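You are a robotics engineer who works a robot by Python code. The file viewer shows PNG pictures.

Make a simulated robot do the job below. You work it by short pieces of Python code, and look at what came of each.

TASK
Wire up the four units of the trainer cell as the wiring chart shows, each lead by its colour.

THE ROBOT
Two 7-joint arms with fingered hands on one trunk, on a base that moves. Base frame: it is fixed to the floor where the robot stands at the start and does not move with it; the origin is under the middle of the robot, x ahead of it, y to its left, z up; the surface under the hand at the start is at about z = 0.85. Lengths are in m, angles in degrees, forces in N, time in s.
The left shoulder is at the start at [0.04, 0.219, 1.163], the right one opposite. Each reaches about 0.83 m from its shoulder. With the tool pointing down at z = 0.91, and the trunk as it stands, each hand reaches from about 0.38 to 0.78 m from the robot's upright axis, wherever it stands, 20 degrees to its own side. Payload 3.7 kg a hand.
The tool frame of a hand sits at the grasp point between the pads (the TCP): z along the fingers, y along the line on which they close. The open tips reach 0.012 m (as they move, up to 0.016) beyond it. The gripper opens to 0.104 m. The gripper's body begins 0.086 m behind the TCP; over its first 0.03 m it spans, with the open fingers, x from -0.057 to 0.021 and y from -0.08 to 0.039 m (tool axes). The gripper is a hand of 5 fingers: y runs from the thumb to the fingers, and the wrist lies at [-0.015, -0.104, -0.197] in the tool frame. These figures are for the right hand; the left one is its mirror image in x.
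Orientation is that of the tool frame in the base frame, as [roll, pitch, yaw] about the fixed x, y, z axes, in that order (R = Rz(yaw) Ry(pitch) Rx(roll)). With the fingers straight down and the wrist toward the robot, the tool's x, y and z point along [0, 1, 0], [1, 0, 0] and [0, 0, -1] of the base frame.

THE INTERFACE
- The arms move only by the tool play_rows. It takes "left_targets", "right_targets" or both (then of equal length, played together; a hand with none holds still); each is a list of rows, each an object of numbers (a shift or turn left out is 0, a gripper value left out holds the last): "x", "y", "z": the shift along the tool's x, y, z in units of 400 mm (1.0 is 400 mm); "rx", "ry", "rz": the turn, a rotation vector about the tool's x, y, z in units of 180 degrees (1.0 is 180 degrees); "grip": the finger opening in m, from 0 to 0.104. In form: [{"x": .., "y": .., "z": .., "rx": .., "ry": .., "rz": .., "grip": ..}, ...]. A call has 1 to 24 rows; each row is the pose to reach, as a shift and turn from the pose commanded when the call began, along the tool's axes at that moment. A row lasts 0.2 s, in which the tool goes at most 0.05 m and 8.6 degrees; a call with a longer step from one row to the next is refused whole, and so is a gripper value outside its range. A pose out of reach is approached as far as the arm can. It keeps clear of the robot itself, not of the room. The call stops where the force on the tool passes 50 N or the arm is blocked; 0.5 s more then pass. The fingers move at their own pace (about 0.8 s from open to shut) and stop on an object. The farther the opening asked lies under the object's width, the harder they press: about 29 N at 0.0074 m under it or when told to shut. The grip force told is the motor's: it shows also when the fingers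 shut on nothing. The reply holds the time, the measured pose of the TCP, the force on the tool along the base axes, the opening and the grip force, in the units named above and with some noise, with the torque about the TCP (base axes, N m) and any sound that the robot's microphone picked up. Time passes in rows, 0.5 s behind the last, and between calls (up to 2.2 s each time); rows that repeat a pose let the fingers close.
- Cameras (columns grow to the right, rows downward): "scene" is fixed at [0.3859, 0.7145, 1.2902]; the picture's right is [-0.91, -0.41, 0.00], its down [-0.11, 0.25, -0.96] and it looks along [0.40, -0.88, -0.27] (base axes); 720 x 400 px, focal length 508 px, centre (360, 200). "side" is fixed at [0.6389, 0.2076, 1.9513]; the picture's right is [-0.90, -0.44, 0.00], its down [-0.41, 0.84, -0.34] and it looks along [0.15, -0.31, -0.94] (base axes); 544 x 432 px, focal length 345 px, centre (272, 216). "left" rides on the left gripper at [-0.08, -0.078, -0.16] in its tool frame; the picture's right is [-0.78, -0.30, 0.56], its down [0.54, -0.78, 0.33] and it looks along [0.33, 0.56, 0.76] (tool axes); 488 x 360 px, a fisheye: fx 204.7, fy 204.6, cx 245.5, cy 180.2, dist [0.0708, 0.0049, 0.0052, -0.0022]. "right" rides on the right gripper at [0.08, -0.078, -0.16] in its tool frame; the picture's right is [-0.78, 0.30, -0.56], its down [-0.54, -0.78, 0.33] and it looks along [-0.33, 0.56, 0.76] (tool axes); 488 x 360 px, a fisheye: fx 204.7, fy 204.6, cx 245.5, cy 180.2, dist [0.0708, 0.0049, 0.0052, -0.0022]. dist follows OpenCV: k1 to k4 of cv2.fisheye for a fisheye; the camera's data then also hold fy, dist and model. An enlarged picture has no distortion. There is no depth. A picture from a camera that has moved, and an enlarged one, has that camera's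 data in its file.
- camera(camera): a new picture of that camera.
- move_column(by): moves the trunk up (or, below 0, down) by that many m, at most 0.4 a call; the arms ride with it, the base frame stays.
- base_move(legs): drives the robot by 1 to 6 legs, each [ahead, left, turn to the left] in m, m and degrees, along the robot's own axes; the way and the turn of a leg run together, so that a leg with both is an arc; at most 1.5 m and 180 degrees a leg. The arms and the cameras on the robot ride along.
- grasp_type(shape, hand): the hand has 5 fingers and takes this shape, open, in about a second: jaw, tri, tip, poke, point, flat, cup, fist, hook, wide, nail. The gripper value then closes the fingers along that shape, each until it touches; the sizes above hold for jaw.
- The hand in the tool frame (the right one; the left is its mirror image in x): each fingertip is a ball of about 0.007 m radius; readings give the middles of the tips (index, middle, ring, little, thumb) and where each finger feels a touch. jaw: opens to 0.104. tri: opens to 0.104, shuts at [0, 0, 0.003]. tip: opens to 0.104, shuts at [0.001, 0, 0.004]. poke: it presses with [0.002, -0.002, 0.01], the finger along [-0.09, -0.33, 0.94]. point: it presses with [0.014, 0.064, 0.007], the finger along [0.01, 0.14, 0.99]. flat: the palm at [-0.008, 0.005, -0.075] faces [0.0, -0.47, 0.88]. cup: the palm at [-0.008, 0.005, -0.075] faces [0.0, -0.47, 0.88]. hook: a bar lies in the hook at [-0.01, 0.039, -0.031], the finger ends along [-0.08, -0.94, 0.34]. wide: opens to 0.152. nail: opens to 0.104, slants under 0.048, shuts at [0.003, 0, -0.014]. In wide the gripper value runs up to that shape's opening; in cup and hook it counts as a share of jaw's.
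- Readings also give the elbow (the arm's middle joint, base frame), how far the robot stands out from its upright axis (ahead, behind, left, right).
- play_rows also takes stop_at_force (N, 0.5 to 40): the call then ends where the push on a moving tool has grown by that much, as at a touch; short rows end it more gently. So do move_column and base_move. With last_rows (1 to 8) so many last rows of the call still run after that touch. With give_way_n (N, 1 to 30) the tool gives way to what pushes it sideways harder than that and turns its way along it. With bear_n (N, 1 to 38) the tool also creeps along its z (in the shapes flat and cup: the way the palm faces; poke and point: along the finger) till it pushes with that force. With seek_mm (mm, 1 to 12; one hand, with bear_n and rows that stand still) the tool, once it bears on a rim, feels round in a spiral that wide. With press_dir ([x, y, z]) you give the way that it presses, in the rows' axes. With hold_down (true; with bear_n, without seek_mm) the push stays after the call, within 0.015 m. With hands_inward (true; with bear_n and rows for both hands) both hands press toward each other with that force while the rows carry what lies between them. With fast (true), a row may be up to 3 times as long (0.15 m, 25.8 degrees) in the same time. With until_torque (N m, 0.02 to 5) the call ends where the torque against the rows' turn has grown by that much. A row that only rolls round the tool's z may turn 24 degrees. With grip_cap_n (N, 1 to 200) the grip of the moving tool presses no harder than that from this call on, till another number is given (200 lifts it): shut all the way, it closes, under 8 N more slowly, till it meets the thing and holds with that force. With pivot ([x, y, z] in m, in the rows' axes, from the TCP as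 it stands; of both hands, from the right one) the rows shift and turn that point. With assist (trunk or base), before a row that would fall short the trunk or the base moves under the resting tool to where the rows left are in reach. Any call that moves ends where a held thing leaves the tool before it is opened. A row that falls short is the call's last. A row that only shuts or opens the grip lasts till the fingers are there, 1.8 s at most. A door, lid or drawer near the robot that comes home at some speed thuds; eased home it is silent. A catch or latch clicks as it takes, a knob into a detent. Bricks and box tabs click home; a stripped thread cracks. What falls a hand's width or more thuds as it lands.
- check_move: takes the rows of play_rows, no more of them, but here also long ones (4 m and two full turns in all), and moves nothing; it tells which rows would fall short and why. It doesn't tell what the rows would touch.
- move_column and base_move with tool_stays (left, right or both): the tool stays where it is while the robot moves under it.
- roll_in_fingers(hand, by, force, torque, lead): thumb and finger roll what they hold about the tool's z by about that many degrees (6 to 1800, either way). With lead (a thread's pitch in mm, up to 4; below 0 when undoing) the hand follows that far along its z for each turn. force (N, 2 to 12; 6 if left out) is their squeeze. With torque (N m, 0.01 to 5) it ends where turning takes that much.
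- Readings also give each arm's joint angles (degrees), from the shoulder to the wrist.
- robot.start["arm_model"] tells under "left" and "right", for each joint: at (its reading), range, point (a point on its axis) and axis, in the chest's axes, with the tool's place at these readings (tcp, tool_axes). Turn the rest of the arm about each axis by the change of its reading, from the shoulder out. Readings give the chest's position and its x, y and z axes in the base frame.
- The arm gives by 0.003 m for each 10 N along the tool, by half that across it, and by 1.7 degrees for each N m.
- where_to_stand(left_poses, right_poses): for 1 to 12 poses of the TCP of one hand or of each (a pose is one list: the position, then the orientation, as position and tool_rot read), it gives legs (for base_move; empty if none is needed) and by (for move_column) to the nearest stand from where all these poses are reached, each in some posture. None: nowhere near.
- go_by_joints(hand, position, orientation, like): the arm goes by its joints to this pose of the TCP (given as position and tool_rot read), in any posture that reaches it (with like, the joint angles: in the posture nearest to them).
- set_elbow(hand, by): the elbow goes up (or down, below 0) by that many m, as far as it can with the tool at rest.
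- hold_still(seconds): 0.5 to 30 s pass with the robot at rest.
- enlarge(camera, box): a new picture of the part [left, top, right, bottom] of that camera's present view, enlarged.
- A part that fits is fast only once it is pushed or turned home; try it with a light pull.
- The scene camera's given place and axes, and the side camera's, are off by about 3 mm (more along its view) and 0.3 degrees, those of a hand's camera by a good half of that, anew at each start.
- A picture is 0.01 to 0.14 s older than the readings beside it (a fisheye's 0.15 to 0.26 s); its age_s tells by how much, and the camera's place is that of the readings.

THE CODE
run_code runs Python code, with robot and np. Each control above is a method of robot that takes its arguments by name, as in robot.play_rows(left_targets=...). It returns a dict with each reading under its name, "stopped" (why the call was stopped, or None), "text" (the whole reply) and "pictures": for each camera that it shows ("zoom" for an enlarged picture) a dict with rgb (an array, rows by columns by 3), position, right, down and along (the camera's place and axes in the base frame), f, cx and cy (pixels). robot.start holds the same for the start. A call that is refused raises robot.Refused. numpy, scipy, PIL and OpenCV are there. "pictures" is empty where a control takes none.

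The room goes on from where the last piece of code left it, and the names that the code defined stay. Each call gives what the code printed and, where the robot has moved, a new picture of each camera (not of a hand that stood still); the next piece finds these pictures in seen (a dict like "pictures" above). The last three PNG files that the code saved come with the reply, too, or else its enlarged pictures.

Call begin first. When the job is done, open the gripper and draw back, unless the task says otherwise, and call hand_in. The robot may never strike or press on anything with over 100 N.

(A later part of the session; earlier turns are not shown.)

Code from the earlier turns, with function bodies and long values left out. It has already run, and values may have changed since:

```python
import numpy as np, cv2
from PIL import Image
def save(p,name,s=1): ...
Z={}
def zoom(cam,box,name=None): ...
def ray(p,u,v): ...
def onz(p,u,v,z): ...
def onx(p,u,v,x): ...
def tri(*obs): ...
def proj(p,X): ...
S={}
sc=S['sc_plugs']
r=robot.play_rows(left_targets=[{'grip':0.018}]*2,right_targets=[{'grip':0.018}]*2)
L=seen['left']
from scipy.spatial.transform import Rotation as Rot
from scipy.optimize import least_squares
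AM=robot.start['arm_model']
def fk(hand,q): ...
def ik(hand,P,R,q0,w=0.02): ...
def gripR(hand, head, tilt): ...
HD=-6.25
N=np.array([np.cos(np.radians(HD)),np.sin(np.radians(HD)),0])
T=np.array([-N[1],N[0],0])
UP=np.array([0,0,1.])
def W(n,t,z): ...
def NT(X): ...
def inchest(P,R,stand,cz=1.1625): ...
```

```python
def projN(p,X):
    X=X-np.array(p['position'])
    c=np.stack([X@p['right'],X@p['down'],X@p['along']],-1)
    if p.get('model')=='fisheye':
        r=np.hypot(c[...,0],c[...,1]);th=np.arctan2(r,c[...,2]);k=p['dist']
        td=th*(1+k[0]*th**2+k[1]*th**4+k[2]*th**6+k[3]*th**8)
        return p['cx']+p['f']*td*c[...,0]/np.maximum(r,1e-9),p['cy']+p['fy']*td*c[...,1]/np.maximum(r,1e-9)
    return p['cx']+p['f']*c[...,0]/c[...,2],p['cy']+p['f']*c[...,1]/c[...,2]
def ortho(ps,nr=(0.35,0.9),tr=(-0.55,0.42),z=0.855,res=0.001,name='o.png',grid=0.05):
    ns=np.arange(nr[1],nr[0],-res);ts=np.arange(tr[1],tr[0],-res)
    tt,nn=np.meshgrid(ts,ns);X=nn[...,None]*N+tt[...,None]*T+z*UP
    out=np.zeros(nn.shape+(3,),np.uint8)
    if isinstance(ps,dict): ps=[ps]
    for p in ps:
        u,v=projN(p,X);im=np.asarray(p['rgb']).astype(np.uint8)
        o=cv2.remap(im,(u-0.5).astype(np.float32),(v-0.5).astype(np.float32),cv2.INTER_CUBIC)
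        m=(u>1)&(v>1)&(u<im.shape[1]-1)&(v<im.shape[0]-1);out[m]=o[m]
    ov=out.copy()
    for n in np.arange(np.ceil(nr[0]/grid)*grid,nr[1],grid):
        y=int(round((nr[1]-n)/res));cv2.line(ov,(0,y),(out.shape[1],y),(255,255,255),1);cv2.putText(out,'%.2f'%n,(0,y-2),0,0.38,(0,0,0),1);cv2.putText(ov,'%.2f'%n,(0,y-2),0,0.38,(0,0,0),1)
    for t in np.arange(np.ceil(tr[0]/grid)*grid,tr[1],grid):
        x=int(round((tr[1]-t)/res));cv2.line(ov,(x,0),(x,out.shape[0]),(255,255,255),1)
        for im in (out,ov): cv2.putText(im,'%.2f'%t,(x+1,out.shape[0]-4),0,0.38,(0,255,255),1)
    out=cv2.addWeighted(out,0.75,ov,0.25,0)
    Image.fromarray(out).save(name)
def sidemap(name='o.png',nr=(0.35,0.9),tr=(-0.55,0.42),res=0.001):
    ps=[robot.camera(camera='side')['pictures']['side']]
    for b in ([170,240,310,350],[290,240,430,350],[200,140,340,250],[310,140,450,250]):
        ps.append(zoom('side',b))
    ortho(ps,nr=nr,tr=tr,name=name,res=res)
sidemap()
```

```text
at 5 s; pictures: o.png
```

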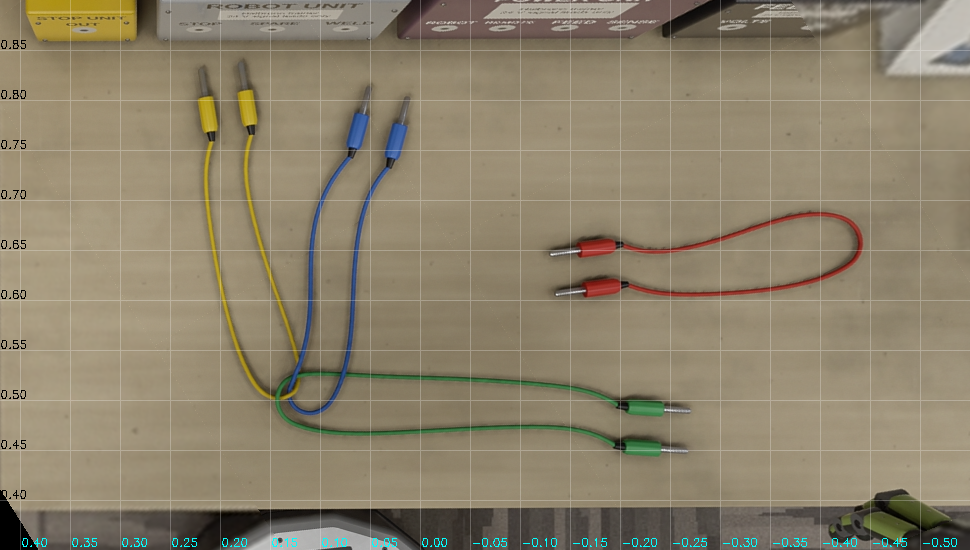

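```python
ST={'r':r}
def upd(r): ST['r']=r; return r
def rd(): return upd(robot.hold_still(seconds=0.5))
def pose(hand,r=None):
    r=r or ST['r']
    return np.array(r[hand+'_position']),Rot.from_euler('xyz',r[hand+'_tool_rot'],degrees=True).as_matrix()
def rpy(R): return [float(a) for a in Rot.from_matrix(R).as_euler('xyz',degrees=True)]
def row(P0,R0,P,R,grip=None):
    d=R0.T@(P-P0)/0.4;w=Rot.from_matrix(R0.T@R).as_rotvec()/np.pi
    o=dict(x=float(d[0]),y=float(d[1]),z=float(d[2]),rx=float(w[0]),ry=float(w[1]),rz=float(w[2]))
    if grip is not None:o['grip']=float(grip)
    return o
def path(P0,R0,wps,step=0.03,ang=6):
    out=[]
    for P,R in wps:
        if R is None:R=R0
        P=np.array(P,float);w=Rot.from_matrix(R0.T@R).as_rotvec()
        n=max(1,int(np.ceil(max(np.linalg.norm(P-P0)/step,np.degrees(np.linalg.norm(w))/ang))))
        for i in range(1,n+1):
            s=i/n;out.append((P0+(P-P0)*s,R0@Rot.from_rotvec(w*s).as_matrix()))
        P0,R0=P,R
    return out
def brief(hand,r=None):
    r=r or ST['r'];P,R=pose(hand,r)
    print(hand,'ntz',NT(P),'rot',r[hand+'_tool_rot'],'F',r[hand+'_ft_force'],'w',r[hand+'_width'],'g',r[hand+'_grasp_force'],'q',np.round(r[hand+'_joint angles']),'stop',r['stopped'])
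def check(hand,wps,step=0.03,ang=6):
    P0,R0=pose(hand)
    rows=[row(P0,R0,P,R) for P,R in path(P0,R0,wps,0.1,20)][:24]
    print(robot.check_move(**{hand+'_targets':rows})['text'])
def move(hand,wps,step=0.03,ang=6,grip=None,quiet=False,**kw):
    P0,R0=pose(hand);pts=path(P0,R0,wps,step,ang)
    while pts:
        ch,pts=pts[:24],pts[24:]
        r=upd(robot.play_rows(**{hand+'_targets':[row(P0,R0,P,R,grip) for P,R in ch]},**kw))
        P0,R0=pose(hand)
        err=np.linalg.norm(P0-ch[-1][0])
        if r['stopped'] or err>0.008:
            print('!! stopped',r['stopped'],'err',err);print(r['text']);break
    if not quiet: brief(hand)
    return r
def grip(hand,w,**kw):
    r=upd(robot.play_rows(**{hand+'_targets':[{'grip':w}]*2},**kw));brief(hand);return r
def stand():
    x,y,h=ST['r']['robot x, y, heading'];return np.array([x*N[0]+y*N[1],x*T[0]+y*T[1],h-HD])
def goto(n0,t0,h,**kw):
    x,y,h0=ST['r']['robot x, y, heading'];d=W(n0,t0,0)[:2]-[x,y];a=np.radians(h0)
    legs=[]
    if np.linalg.norm(d)>0.004: legs.append([float(d[0]*np.cos(a)+d[1]*np.sin(a)),float(-d[0]*np.sin(a)+d[1]*np.cos(a)),0])
    if abs(h+HD-h0)>0.5: legs.append([0,0,float(h+HD-h0)])
    r=upd(robot.base_move(legs=legs,**kw));print('stand',stand(),r['stopped']);return r
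Q0={'left':[90,24,-100,70,70,-97,120],'right':[95,20,-110,60,-105,92,-60]}
def margin(hand,poses,st,cz=1.1625):
    out=[]
    for P,R in poses:
        q,e=ik(hand,*inchest(P,R,st,cz),Q0[hand]);rg=np.array(AM[hand]['range'])
        out.append((round(e,2),int(np.min(np.minimum(q-rg[:,0],rg[:,1]-q))),q.round(0)))
    return out
poses=[(W(0.76,0.025,0.86),gripR('left',-21,0)),(W(0.76,0.025,1.0),gripR('left',-21,0)),(W(0.62,-0.1,1.0),gripR('left',-60,0)),(W(0.5,-0.14,0.86),gripR('left',-96,0))]
for st in [(0.05,-0.1,0),(0.05,-0.2,0),(0.05,-0.1,-20),(0.1,-0.1,-20),(0.1,-0.2,0),(0.1,-0.2,-15),(0.12,-0.25,0)]:
    print(st,margin('left',poses,st))
```

```text
(0.05, -0.1, 0) [(np.float64(3.83), 5, array([ 79., -13., -75.,   8.,  34., -79., 101.])), (np.float64(3.25), 5, array([ 92., -13., -78.,   8.,  42., -90.,  94.])), (np.float64(0.0), 23, array([ 104.,    2., -104.,   72.,   72.,  -91.,  106.])), (np.float64(0.0), 28, array([ 79.,  12., -99., 104.,  40., -86.,  98.]))]
(0.05, -0.2, 0) [(np.float64(2.37), 5, array([ 79.,  -4., -71.,   8.,  31., -77.,  94.])), (np.float64(1.8), 5, array([ 92.,  -5., -72.,   8.,  36., -88.,  86.])), (np.float64(0.0), 25, array([ 105.,   19., -106.,   87.,   69.,  -89.,  104.])), (np.float64(0.0), 27, array([ 75.,  31., -94., 116.,  36., -85.,  91.]))]
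(0.05, -0.1, -20) [(np.float64(0.0), 20, array([ 80.,  21., -92.,  37.,  54., -94., 113.])), (np.float64(0.0), 13, array([  99.,   23., -106.,   43.,   71., -102.,  110.])), (np.float64(0.0), 20, array([ 111.,   29., -113.,   95.,   75.,  -95.,  120.])), (np.float64(0.0), 22, array([  81.,   34., -102.,  121.,   40.,  -93.,  112.]))]
(0.1, -0.1, -20) [(np.float64(0.0), 18, array([  86.,   31., -104.,   62.,   65.,  -97.,  129.])), (np.float64(0.0), 12, array([ 107.,   31., -116.,   65.,   80., -103.,  124.])), (np.float64(0.0), 19, array([ 116.,   28., -116.,  106.,   80.,  -95.,  129.])), (np.float64(0.0), 16, array([  85.,   29., -109.,  128.,   42.,  -97.,  124.]))]
(0.1, -0.2, 0) [(np.float64(0.0), 24, array([ 78.,   7., -85.,  32.,  45., -90., 104.])), (np.float64(0.0), 17, array([  97.,    9., -100.,   39.,   65.,  -98.,  102.])), (np.float64(0.0), 24, array([ 110.,   21., -109.,   99.,   72.,  -90.,  113.])), (np.float64(0.0), 18, array([  77.,   31., -100.,  126.,   35.,  -89.,  100.]))]
(0.1, -0.2, -15) [(np.float64(0.0), 20, array([ 83.,  37., -99.,  63.,  58., -94., 120.])), (np.float64(0.0), 14, array([ 105.,   37., -112.,   67.,   73., -100.,  116.])), (np.float64(0.0), 18, array([ 114.,   41., -113.,  114.,   72.,  -96.,  120.])), (np.float64(0.0), 6, array([ 73.,  47., -98., 137.,  31., -96., 107.]))]
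(0.12, -0.25, 0) [(np.float64(0.0), 24, array([ 80.,  19., -93.,  49.,  51., -91., 108.])), (np.float64(0.0), 18, array([ 100.,   20., -105.,   53.,   69.,  -97.,  105.])), (np.float64(0.0), 24, array([ 111.,   31., -109.,  109.,   70.,  -91.,  113.])), (np.float64(0.0), 10, array([ 71.,  42., -95., 134.,  30., -90.,  94.]))]
at 5 s; pictures: none, as the robot has not moved
```

```python
upd(robot.grasp_type(shape='tri',hand='left'))
goto(0.10,-0.12,-20)
brief('left');brief('right')
wp=[(W(0.70,0.03,1.02),gripR('left',-21,8))]
check('left',wp)
```

```text
stand [  0.1003  -0.1224 -19.55  ] None
left ntz [ 0.5252 -0.1219  1.1882] rot [-179.7, 0.0, 64.0] F [-0.8, -0.2, 0.5] w 0.1018 g 0.0 q [ 114.   44.  -70.  119.   88. -104.   73.] stop None
right ntz [ 0.3713 -0.5219  1.1623] rot [179.9, -0.1, 64.0] F [-0.1, 0.1, -0.4] w 0.0183 g 0.0 q [  81.   61.  -32.  124.  -99.  114. -130.] stop None
every row is in reach
left fingertips at the last pose, as now bent (base frame): [[0.728, 0.005, 1.018], [0.713, 0.011, 1.015], [0.666, -0.041, 1.071], [0.654, -0.038, 1.076], [0.678, -0.103, 1.018]]
at 9 s; pictures: scene, right, left, side
```

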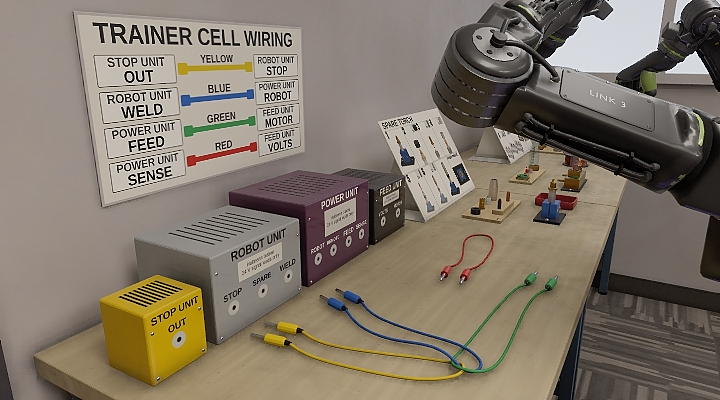

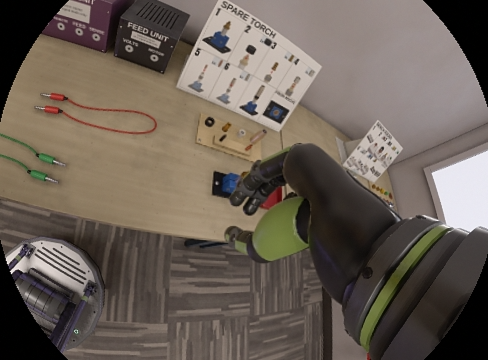

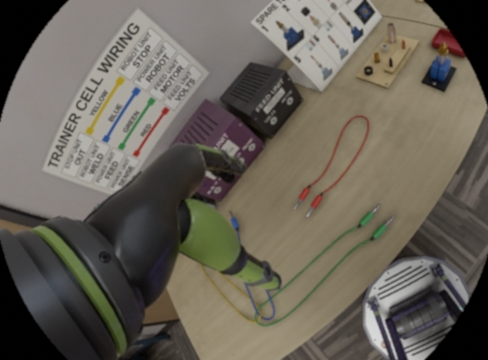

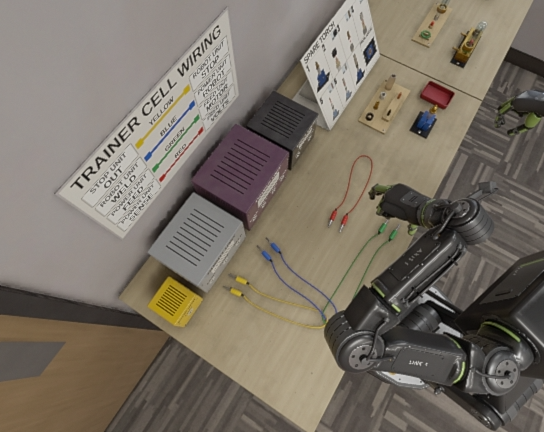

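```python
move('left',wp,grip=0.028)
def zoomat(cam,X,half,name=None,p=None):
    p=p or robot.camera(camera=cam)['pictures'][cam]
    u,v=proj(p,X);h,w=p['rgb'].shape[:2]
    hw=half*(1.8 if cam=='scene' else 1.26 if cam=='side' else 1)
    u=np.clip(u,hw,w-hw);v=np.clip(v,half,h-half)
    return zoom(cam,[u-hw,v-half,u+hw,v+half],name)
rd()
zoomat('left',[0.765,-0.04,0.859],45,'a.png')
print(ST['r']['text'])
```

```text
left ntz [0.701  0.0303 1.0202] rot [-179.7, 8.2, 159.2] F [-0.4, 0.4, 0.4] w 0.0263 g 0.1 q [ 114.   45. -114.   95.   77. -106.  141.] stop None
clock: 13.4
left_position: [0.7006, -0.0461, 1.0202]
left_tool_rot: [-179.7, 8.2, 159.2]
left_ft_force: [0.1, -0.1, 0.6]
left_mean force: [-0.06, 0.02, -0.08]
left_moment: [0.04, -0.04, 0.01]
left_width: 0.0263
left_grasp_force: 0.0
left_shape: tri
left_fingertips: [[-0.0092, 0.0209, 0.0042], [0.0097, 0.0212, 0.0036], [0.025, -0.0071, -0.055], [0.0357, -0.0083, -0.062], [0.0008, -0.0215, 0.0037]]
left_joint angles: [113.9, 45.0, -114.4, 94.8, 76.8, -105.7, 140.9]
left_elbow: [0.5078, 0.1394, 1.2491]
right_position: [0.3125, -0.5592, 1.1624]
right_tool_rot: [-180.0, 0.0, 64.0]
right_ft_force: [-0.4, -0.7, 0.4]
right_mean force: [-0.01, -0.35, -0.08]
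right_moment: [0.01, 0.03, 0.01]
right_width: 0.0183
right_grasp_force: 0.0
right_shape: tri
right_fingertips: [[0.009, 0.0162, 0.0038], [-0.0085, 0.0163, 0.0037], [-0.0252, -0.0073, -0.0558], [-0.0362, -0.0076, -0.0623], [-0.0003, -0.0168, 0.0035]]
right_joint angles: [81.2, 60.9, -31.9, 123.6, -99.3, 114.1, -130.0]
right_elbow: [0.052, -0.6629, 1.1533]
trunk travel left (down, up): [-0.4, 0.071]
robot x, y, heading: [0.0864, -0.1326, -25.8]
stands out: [0.536, 0.344, 0.507, 0.57]
chest position: [0.087, -0.1336, 1.1609]
chest axes: [[0.8991, -0.4376, -0.0019], [0.4376, 0.8991, 0.0002], [0.0016, -0.0011, 1.0]]
at 13 s; pictures: scene, left, side, a.png
```

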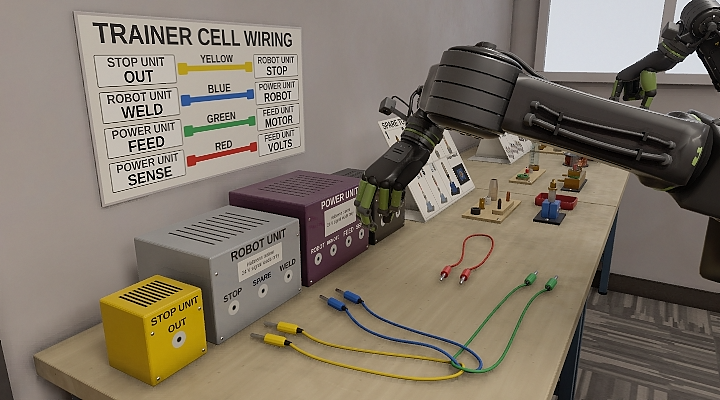

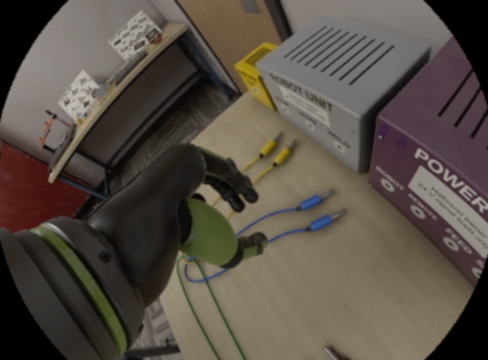

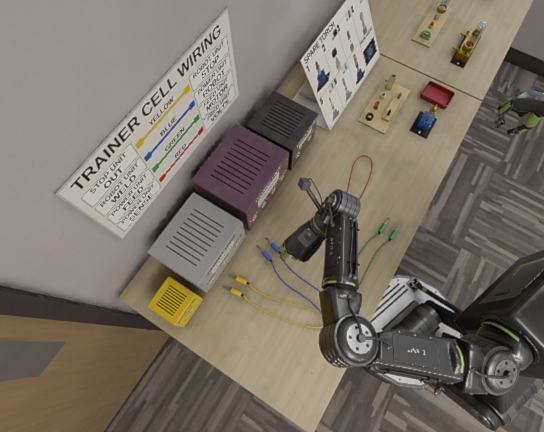

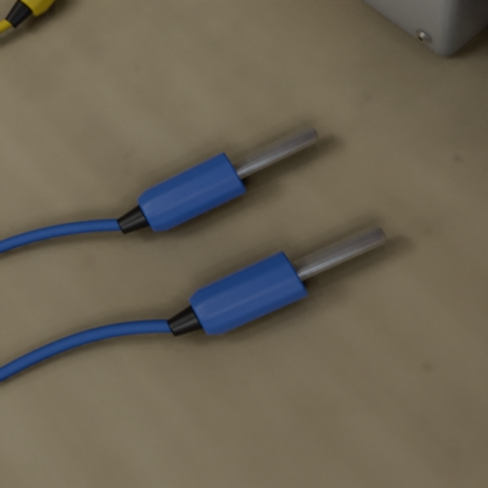

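```python
p=Z['a.png'];S['l_blue']=p
for n,pts,q in [('B2',[(382,236),(295,276),(199,316),(170,327)],[(489,73),(534,94),(605,128),(624,137)]),('B1',[(314,135),(233,174),(148,213),(120,226)],[(410,105),(453,128),(525,163),(545,173)])]:
    for a_,b_ in zip(pts,q):
        print(n,onz(p,*a_,0.859),tri((p,*a_),(sc,*b_)),tri((sc,*b_),(p,*a_))[0]-onz(sc,*b_,0.859))
X=onz(p,250,295,0.859);d=np.linalg.norm(X-p['position']);print('dia',np.hypot(24,50)/p['f']*d,'pin',np.hypot(8,18)/p['f']*d,p['f'])
```

```text
B2 [ 0.7963 -0.0776  0.859 ] (array([ 0.7961, -0.0775,  0.8575]), [0.0006, 0.0006]) [ 0.0021 -0.0028 -0.0015]
B2 [ 0.769  -0.0671  0.859 ] (array([ 0.7699, -0.0666,  0.8585]), [0.0009, 0.0009]) [-0.0006 -0.0008 -0.0005]
B2 [ 0.7385 -0.0541  0.859 ] (array([ 0.7373, -0.0542,  0.8575]), [0.0013, 0.0013]) [ 0.0025 -0.0024 -0.0015]
B2 [ 0.7292 -0.0498  0.859 ] (array([ 0.7279, -0.05  ,  0.8579]), [0.0014, 0.0014]) [ 0.0023 -0.0018 -0.0011]
B1 [ 0.8106 -0.0406  0.859 ] (array([ 0.8103, -0.0405,  0.858 ]), [0.0006, 0.0006]) [ 0.0017 -0.0019 -0.001 ]
B1 [ 0.7832 -0.0297  0.859 ] (array([ 0.7843, -0.0292,  0.8587]), [0.0012, 0.0012]) [-0.0011 -0.0003 -0.0003]
B1 [ 0.7537 -0.0174  0.859 ] (array([ 0.7523, -0.0176,  0.8579]), [0.0016, 0.0016]) [ 0.0027 -0.0019 -0.0011]
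B1 [ 0.7436 -0.0132  0.859 ] (array([ 0.7423, -0.0135,  0.8581]), [0.0015, 0.0015]) [ 0.0023 -0.0015 -0.0009]
dia 0.019974910619975 pin 0.007094267201927345 947.3
at 13 s; pictures: none, as the robot has not moved
```

```python
Pg=np.array([0.7524,-0.0601,0.863]);Rg=gripR('left',-22.5,5)
move('left',[(Pg+[0,0,0.07],Rg),(Pg+[0,0,0.028],Rg)],step=0.02)
rd()
zoomat('left',Pg,45,'a.png');zoomat('scene',Pg+[0,0,0.01],35,'b.png');zoomat('side',Pg,35,'c.png')
```

```text
left ntz [0.7533 0.0214 0.8913] rot [179.6, 5.0, 157.5] F [-0.2, 0.0, -0.6] w 0.0263 g 0.0 q [  97.   37. -117.   76.   71.  -92.  136.] stop None
at 16 s; pictures: scene, left, side, a.png, b.png, c.png
```

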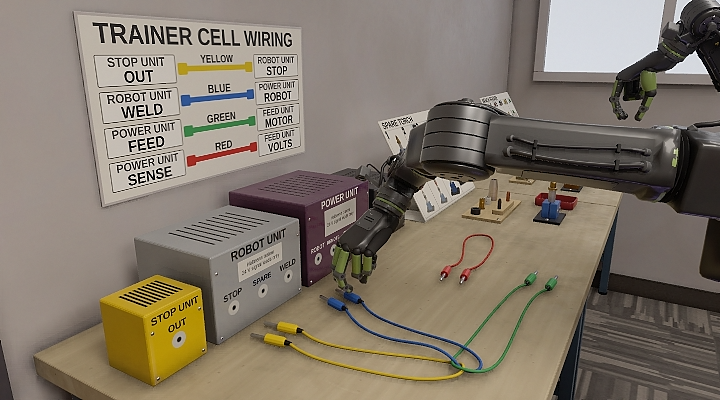

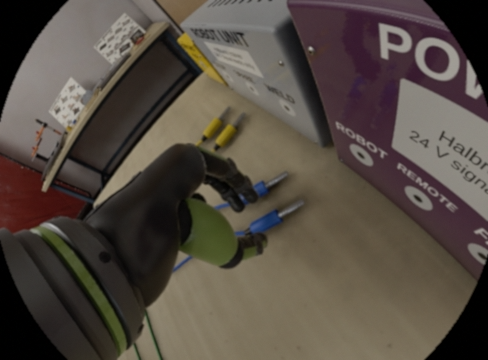

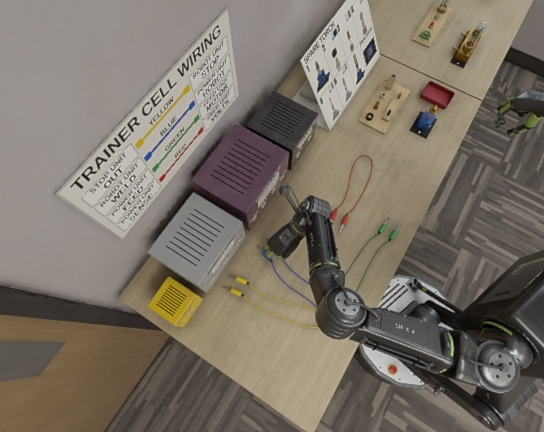

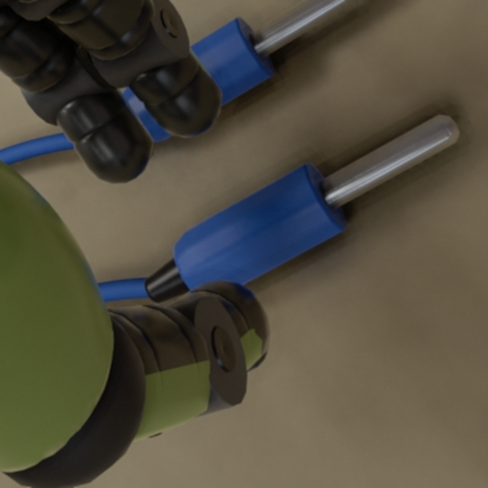

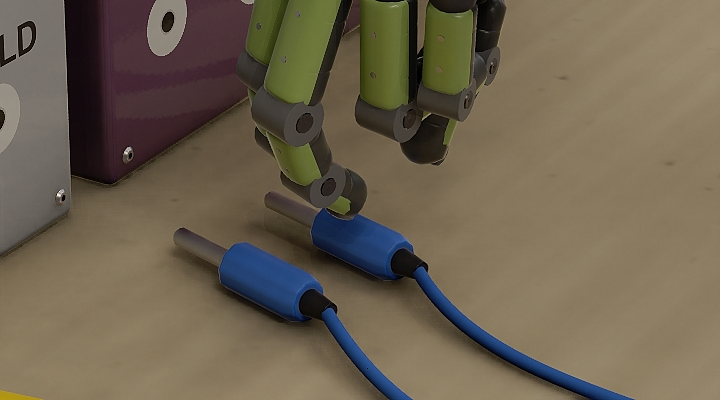

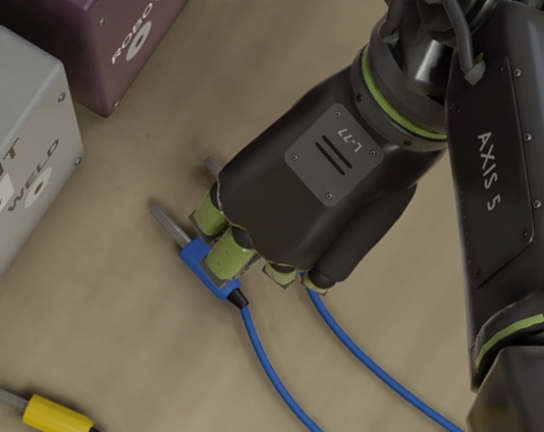

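```python
p=Z['a.png'];P,R=pose('left')
tips=np.array(ST['r']['left_fingertips'])
for i in (0,1,4): print(proj(p,P+R@tips[i]),proj(Z['b.png'],P+R@tips[i]))
for q in [(451,130),(325,199),(190,265),(149,290)]: print(onz(p,*q,0.859),tri((p,*q),(Z['b.png'],*{451:(267,199),325:(316,227),190:(400,259),149:(421,270)}[q[0]])))
r=move('left',[(Pg+[0,0,-0.006],Rg)],step=0.003,stop_at_force=3)
print(r['text'])
zoomat('left',Pg,45,'a.png');zoomat('scene',Pg+[0,0,0.01],35,'b.png')
```

```text
[184.5269  94.6329] [296.9762 167.1069]
[108.8725 140.1136] [335.6375 189.43  ]
[213.7908 319.63  ] [415.0716 140.2431]
[ 0.7964 -0.0786  0.859 ] (array([ 0.7962, -0.0779,  0.8568]), [0.0004, 0.0004])
[ 0.7695 -0.068   0.859 ] (array([ 0.7705, -0.0664,  0.8567]), [0.0013, 0.0013])
[ 0.7395 -0.0545  0.859 ] (array([ 0.7378, -0.0545,  0.8577]), [0.0016, 0.0016])
[ 0.7292 -0.0509  0.859 ] (array([ 0.728 , -0.0506,  0.8577]), [0.001, 0.001])
!! stopped stopped in row 11 (left hand): the force on the tool changed by as much as was asked; the commanded pose now lies on the row's line, as far along as the tool got err 0.009240129869217196
clock: 18.9
left_position: [0.7529, -0.0594, 0.8662]
left_tool_rot: [179.6, 5.0, 157.4]
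left_ft_force: [0.3, 0.5, 1.0]
left_moment: [0.03, 0.02, -0.02]
left_width: 0.027
left_grasp_force: 0.1
left_shape: tri
left_fingertips: [[-0.0092, 0.0209, 0.0042], [0.0083, 0.0204, 0.0045], [0.025, -0.0071, -0.055], [0.0357, -0.0083, -0.062], [0.0008, -0.0215, 0.0037]]
left_touch: [-, [0.0078, 0.0379, 0.0012], -, -, -]
left_joint angles: [94.4, 35.5, -118.4, 74.0, 70.1, -88.9, 137.4]
left_elbow: [0.5364, 0.0842, 1.175]
right_position: [0.3126, -0.5593, 1.1622]
right_tool_rot: [-180.0, -0.1, 64.0]
right_ft_force: [-0.3, 0.3, -0.8]
right_moment: [0.02, 0.0, -0.01]
right_width: 0.0183
right_grasp_force: 0.1
right_shape: tri
right_fingertips: [[0.009, 0.0162, 0.0038], [-0.0085, 0.0163, 0.0037], [-0.0252, -0.0073, -0.0558], [-0.0362, -0.0076, -0.0623], [-0.0003, -0.0168, 0.0035]]
right_joint angles: [80.6, 61.2, -31.9, 124.0, -99.4, 113.7, -129.9]
right_elbow: [0.0514, -0.6624, 1.1572]
left joints allow a turn about the tool's z of: [100.0, -60.0]
trunk travel left (down, up): [-0.402, 0.07]
robot x, y, heading: [0.0864, -0.1326, -25.8]
stands out: [0.596, 0.342, 0.466, 0.571]
chest position: [0.088, -0.1334, 1.1634]
chest axes: [[0.8991, -0.4376, -0.0022], [0.4376, 0.8991, 0.0004], [0.0018, -0.0013, 1.0]]
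stopped in row 11 (left hand): the force on the tool changed by as much as was asked; the commanded pose now lies on the row's line, as far along as the tool got
left ntz [0.7549 0.0229 0.8662] rot [179.6, 5.0, 157.4] F [0.3, 0.5, 1.0] w 0.027 g 0.1 q [  94.   36. -118.   74.   70.  -89.  137.] stop stopped in row 11 (left hand): the force on the tool changed by as much as was asked; the commanded pose now lies on the row's line, as far along as the tool got
clock: 18.9
left_position: [0.7529, -0.0594, 0.8662]
left_tool_rot: [179.6, 5.0, 157.4]
left_ft_force: [0.3, 0.5, 1.0]
left_moment: [0.03, 0.02, -0.02]
left_width: 0.027
left_grasp_force: 0.1
left_shape: tri
left_fingertips: [[-0.0092, 0.0209, 0.0042], [0.0083, 0.0204, 0.0045], [0.025, -0.0071, -0.055], [0.0357, -0.0083, -0.062], [0.0008, -0.0215, 0.0037]]
left_touch: [-, [0.0078, 0.0379, 0.0012], -, -, -]
left_joint angles: [94.4, 35.5, -118.4, 74.0, 70.1, -88.9, 137.4]
left_elbow: [0.5364, 0.0842, 1.175]
right_position: [0.3126, -0.5593, 1.1622]
right_tool_rot: [-180.0, -0.1, 64.0]
right_ft_force: [-0.3, 0.3, -0.8]
right_moment: [0.02, 0.0, -0.01]
right_width: 0.0183
right_grasp_force: 0.1
right_shape: tri
right_fingertips: [[0.009, 0.0162, 0.0038], [-0.0085, 0.0163, 0.0037], [-0.0252, -0.0073, -0.0558], [-0.0362, -0.0076, -0.0623], [-0.0003, -0.0168, 0.0035]]
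right_joint angles: [80.6, 61.2, -31.9, 124.0, -99.4, 113.7, -129.9]
right_elbow: [0.0514, -0.6624, 1.1572]
left joints allow a turn about the tool's z of: [100.0, -60.0]
trunk travel left (down, up): [-0.402, 0.07]
robot x, y, heading: [0.0864, -0.1326, -25.8]
stands out: [0.596, 0.342, 0.466, 0.571]
chest position: [0.088, -0.1334, 1.1634]
chest axes: [[0.8991, -0.4376, -0.0022], [0.4376, 0.8991, 0.0004], [0.0018, -0.0013, 1.0]]
stopped in row 11 (left hand): the force on the tool changed by as much as was asked; the commanded pose now lies on the row's line, as far along as the tool got
at 19 s; pictures: scene, left, side, a.png, b.png
```

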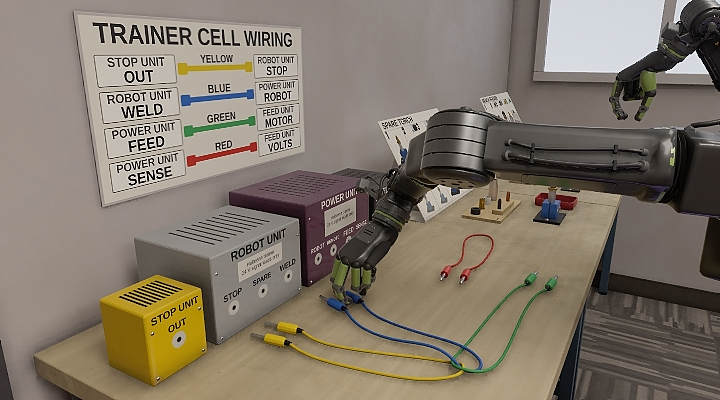

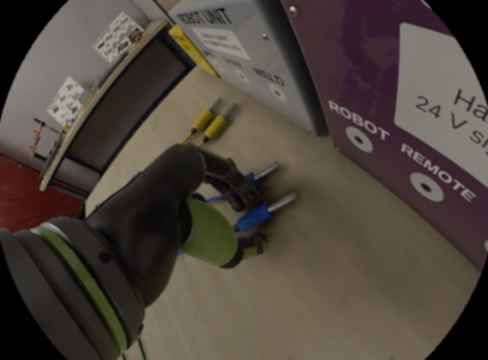

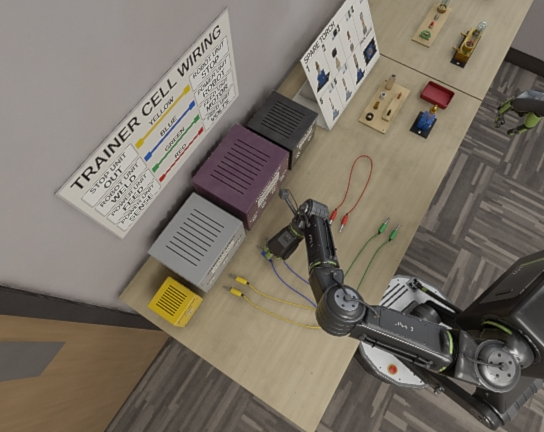

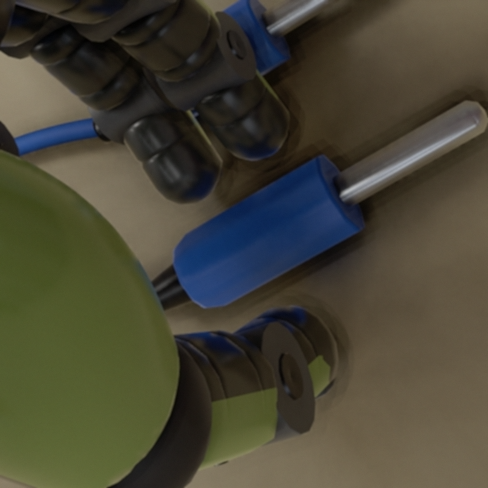

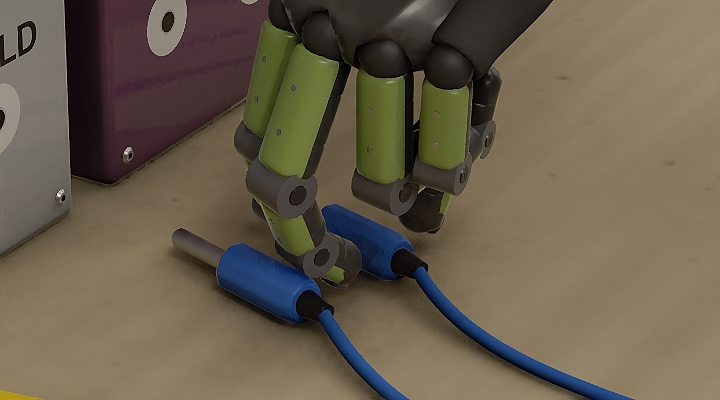

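```python
def move(hand,wps,step=0.03,ang=6,grip=None,quiet=False,**kw):
    P0,R0=pose(hand);pts=path(P0,R0,wps,step,ang)
    while pts:
        ch,pts=pts[:24],pts[24:]
        r=upd(robot.play_rows(**{hand+'_targets':[row(P0,R0,P,R,grip) for P,R in ch]},**kw))
        P0,R0=pose(hand)
        err=np.linalg.norm(P0-ch[-1][0])
        if r['stopped'] or err>0.008:
            print('!! err %.4f'%err,r['text'].split('\n')[-1][:150]);break
    if not quiet: brief(hand)
    return r
def brief(hand,r=None):
    r=r or ST['r'];P,R=pose(hand,r)
    ex=[l for l in r['text'].split('\n') if ('touch' in l or 'sound' in l or 'hear' in l or 'thud' in l or 'click' in l)]
    print(hand,'ntz',NT(P),'rot',r[hand+'_tool_rot'],'F',r[hand+'_ft_force'],'w',r[hand+'_width'],'g',r[hand+'_grasp_force'],'q',np.round(r[hand+'_joint angles']),ex)
move('left',[(Pg+[0,0,0.0045],Rg)])
grip('left',0.046)
grip('left',0.028)
r=move('left',[(Pg+[0,0,-0.006],Rg)],step=0.002,stop_at_force=3)
zoomat('left',Pg,45,'a.png');zoomat('scene',Pg+[0,0,0.01],35,'b.png')
```

```text
left ntz [0.7539 0.0223 0.867 ] rot [-179.8, 4.9, 157.6] F [0.0, -0.3, -0.1] w 0.0277 g 0.0 q [  95.   36. -118.   74.   70.  -89.  137.] []
left ntz [0.7539 0.022  0.8673] rot [-179.7, 5.0, 157.6] F [-0.3, 0.0, -0.2] w 0.0459 g 0.0 q [  95.   36. -118.   74.   70.  -89.  137.] []
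left ntz [0.7539 0.022  0.8672] rot [-179.7, 5.0, 157.6] F [-0.1, -1.2, 0.0] w 0.0255 g 0.0 q [  95.   36. -118.   74.   70.  -89.  137.] []
!! err 0.0058 stopped in row 5 (left hand): the force on the tool changed by as much as was asked; the commanded pose now lies on the row's line, as far along as th
left ntz [0.7538 0.0211 0.8627] rot [-179.8, 4.9, 157.6] F [-0.3, 0.0, 1.4] w 0.0253 g 0.1 q [  94.   36. -118.   74.   70.  -88.  137.] ['left_touch: [-, [0.0136, 0.0194, 0.0116], -, -, -]']
at 23 s; pictures: scene, left, side, a.png, b.png
```

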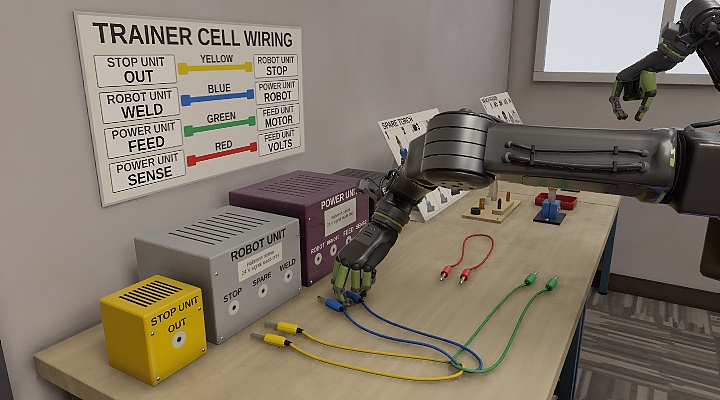

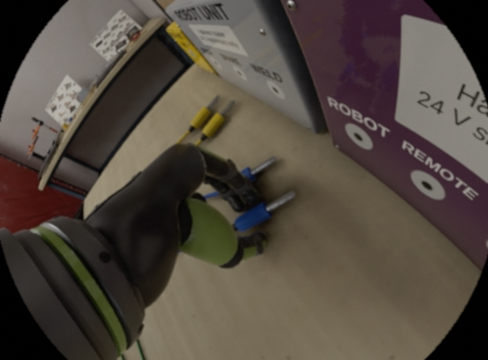

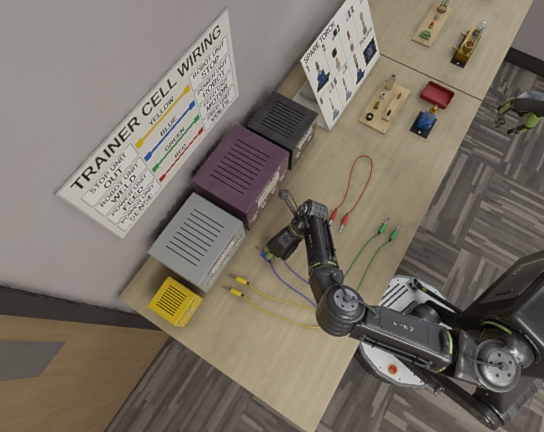

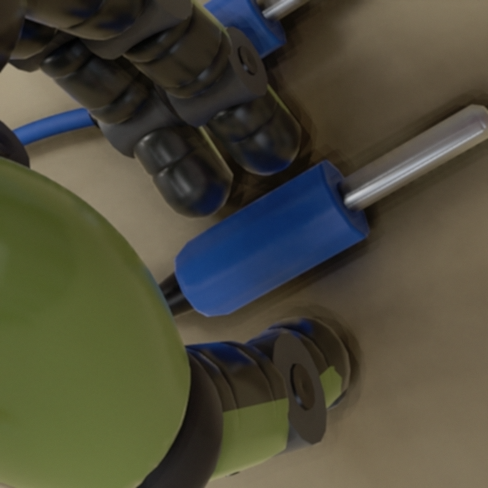

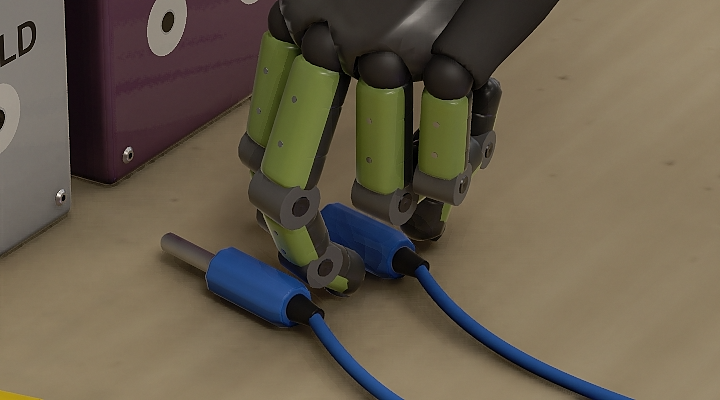

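```python
P,R=pose('left')
move('left',[(P+[0,0,0.0005],R)])
grip('left',0.008,grip_cap_n=20)
print(ST['r']['left_fingertips'])
move('left',[(P+[0,0,0.04],R)],step=0.008)
print(ST['r']['left_fingertips'])
P,R=pose('left')
zoomat('left',P,45,'a.png');zoomat('scene',P,35,'b.png')
```

```text
left ntz [0.7534 0.0208 0.8626] rot [-179.8, 5.0, 157.6] F [0.6, -0.3, 0.4] w 0.0263 g 0.1 q [  94.   36. -118.   74.   70.  -88.  137.] []
left ntz [0.7534 0.0207 0.8626] rot [-179.7, 5.0, 157.6] F [-0.7, -0.6, 0.0] w 0.012 g 16.3 q [  94.   36. -118.   74.   70.  -88.  137.] ['left_touch: [[-0.0078, 0.0083, 0.0051], [0.0085, 0.007, 0.0048], -, -, [0.0005, -0.0081, 0.0025]]']
[[-0.0084, 0.0117, 0.0041], [0.0095, 0.0124, 0.0032], [0.0256, -0.0072, -0.063], [0.036, -0.007, -0.0684], [-0.0004, -0.0127, 0.0017]]
left ntz [0.7547 0.0208 0.904 ] rot [-179.7, 5.0, 157.6] F [0.5, 0.0, 0.0] w 0.0121 g 15.9 q [  98.   37. -116.   76.   71.  -93.  135.] ['left_touch: [[-0.0092, 0.0083, 0.0044], [0.0091, 0.0074, 0.004], -, -, [0.0001, -0.0077, 0.0024]]']
[[-0.009, 0.0117, 0.004], [0.0087, 0.0119, 0.0023], [0.0253, -0.0038, -0.0658], [0.0365, -0.0063, -0.07], [-0.0004, -0.0127, 0.0017]]
at 27 s; pictures: scene, left, side, a.png, b.png
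```

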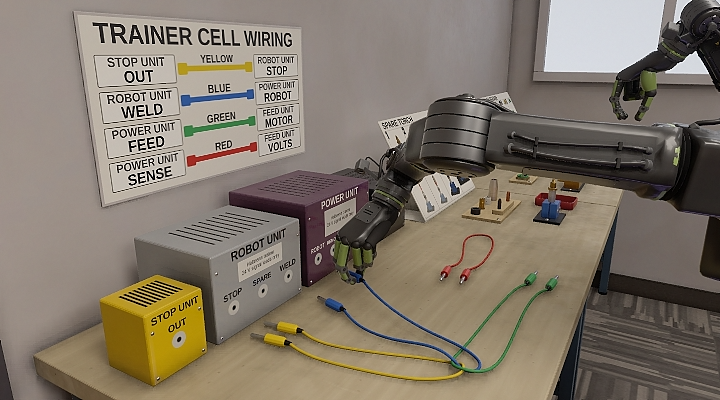

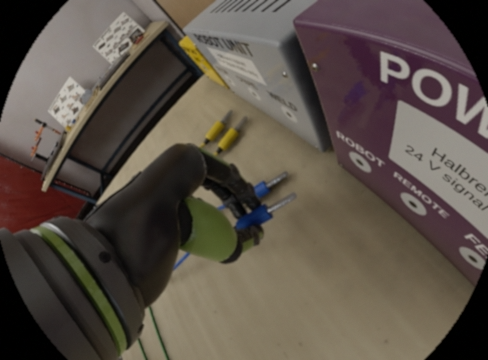

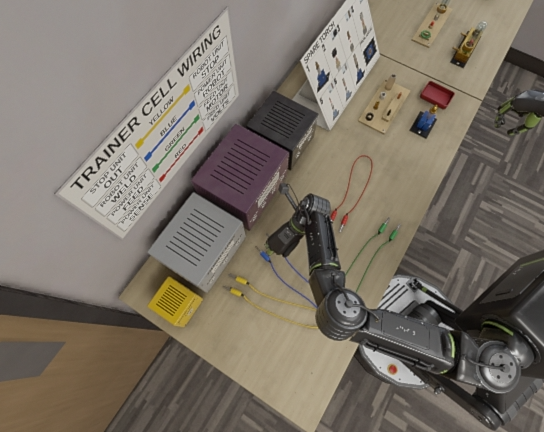

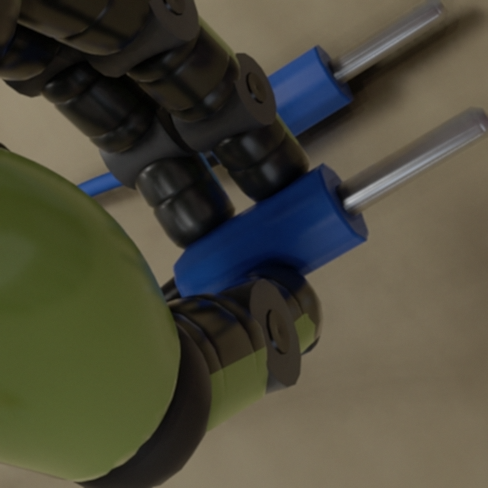

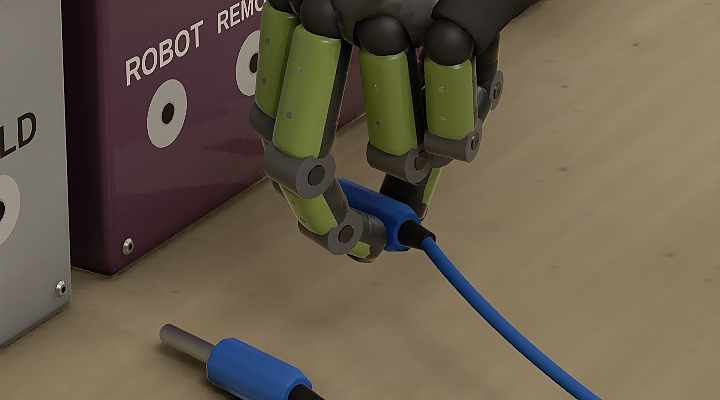

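```python
wp=[(W(0.72,0.0,0.95),gripR('left',-25,5)),(W(0.67,-0.085,0.96),gripR('left',-50,5)),(W(0.58,-0.14,0.95),gripR('left',-75,5)),(W(0.495,-0.165,0.92),gripR('left',-96,5))]
check('left',wp+[(W(0.495,-0.165,0.865),None)])
move('left',wp,step=0.02,ang=5)
zoom('scene',[420,260,580,390],'a.png')
sidemap('o.png')
```

```text
every row is in reach
left fingertips at the last pose, as now bent (base frame): [[0.484, -0.227, 0.86], [0.486, -0.209, 0.86], [0.473, -0.185, 0.926], [0.472, -0.173, 0.93], [0.46, -0.215, 0.862]]
left ntz [ 0.495  -0.1626  0.9188] rot [-179.9, 4.7, 84.2] F [0.0, -0.1, 0.1] w 0.0114 g 15.2 q [ 104.   29. -116.  134.   53.  -88.  132.] ['left_touch: [[-0.0086, 0.0068, 0.0056], [0.0085, 0.0068, 0.0035], -, -, [-0.0005, -0.0084, 0.0029]]']
at 32 s; pictures: scene, left, side, a.png, o.png
```

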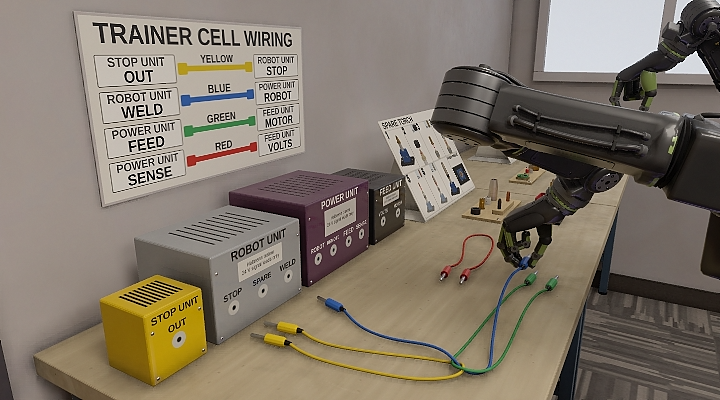

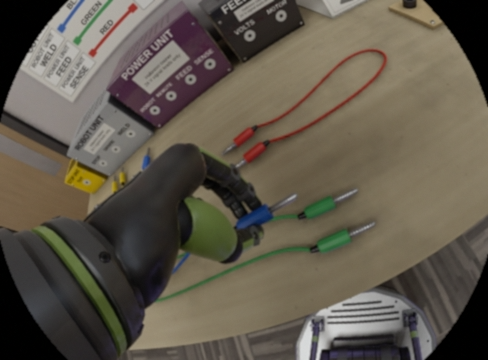

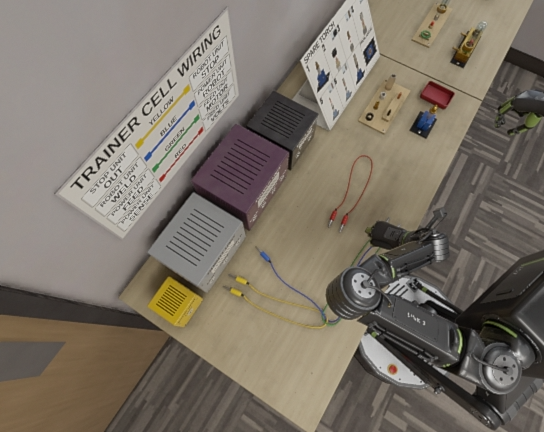

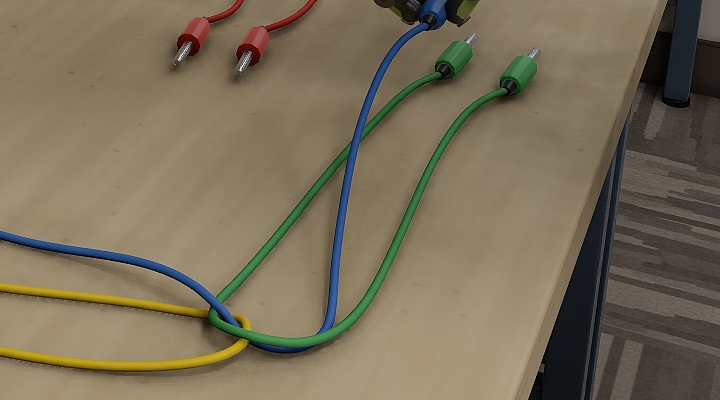

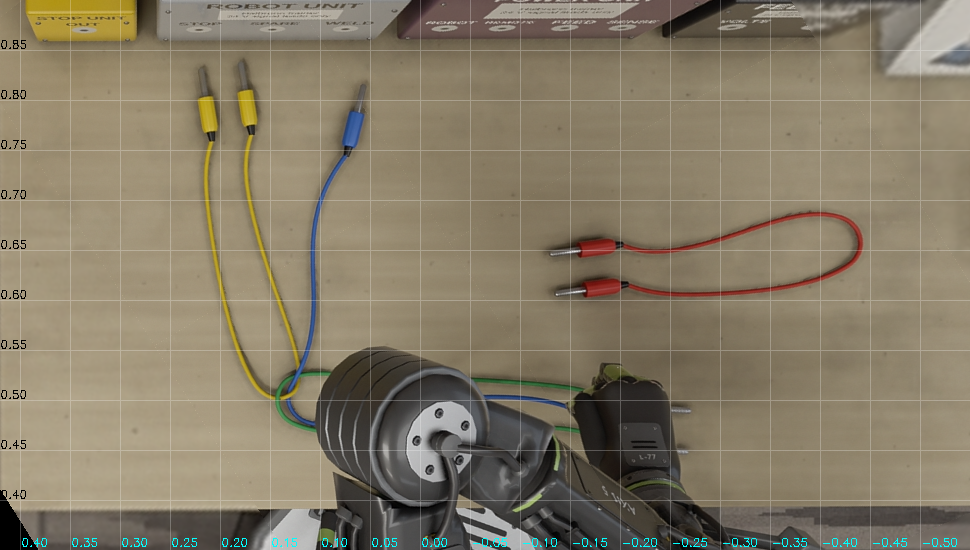

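```python
Rp=gripR('left',-96,5)
move('left',[(W(0.492,-0.158,0.885),Rp)],step=0.015)
move('left',[(W(0.492,-0.158,0.863),Rp)],step=0.004,stop_at_force=3)
grip('left',0.026)
P,R=pose('left')
move('left',[(P+[0,0,0.05],R)],step=0.015)
move('left',[(W(0.56,-0.12,0.98),gripR('left',-80,5)),(W(0.72,0.05,0.98),gripR('left',-20,5))])
zoom('scene',[420,260,580,390],'a.png')
zoomat('left',W(0.77,0.065,0.859),45,'b.png')
sidemap('o.png')
```

```text
left ntz [ 0.4913 -0.1584  0.8848] rot [179.9, 5.1, 83.8] F [0.0, -0.4, 0.0] w 0.0116 g 14.2 q [  99.   29. -119.  134.   45.  -88.  135.] ['left_touch: [[-0.0078, 0.0075, 0.0045], [0.008, 0.0065, 0.0043], -, -, [0.0001, -0.0084, 0.003]]']
!! err 0.0026 stopped in row 6 (left hand): the force on the tool changed by as much as was asked; the commanded pose now lies on the row's line, as far along as th
left ntz [ 0.4919 -0.1593  0.8652] rot [179.9, 5.2, 83.8] F [-0.9, 0.7, 1.1] w 0.0115 g 14.6 q [  98.   28. -121.  133.   44.  -86.  136.] ['left_touch: [[-0.0085, 0.0078, 0.0041], [0.0082, 0.0074, 0.0046], -, -, [-0.0003, -0.0081, 0.0027]]']
left ntz [ 0.4917 -0.1595  0.8649] rot [179.9, 5.1, 83.8] F [0.1, -0.7, 0.2] w 0.0238 g 0.0 q [  98.   28. -121.  133.   44.  -86.  136.] ['left_touch: [-, [0.0093, 0.0106, 0.0047], -, -, [-0.0015, -0.0054, 0.0046]]']
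left ntz [ 0.4903 -0.1574  0.9146] rot [180.0, 5.1, 83.8] F [-0.9, 0.0, -0.1] w 0.0271 g 0.2 q [ 105.   30. -116.  136.   54.  -88.  133.] []
left ntz [0.7229 0.0499 0.9806] rot [-179.9, 5.0, 159.9] F [-0.3, 0.0, 0.4] w 0.0271 g 0.1 q [ 109.   45. -116.   88.   75. -102.  136.] []
at 42 s; pictures: scene, left, side, a.png, b.png, o.png
```

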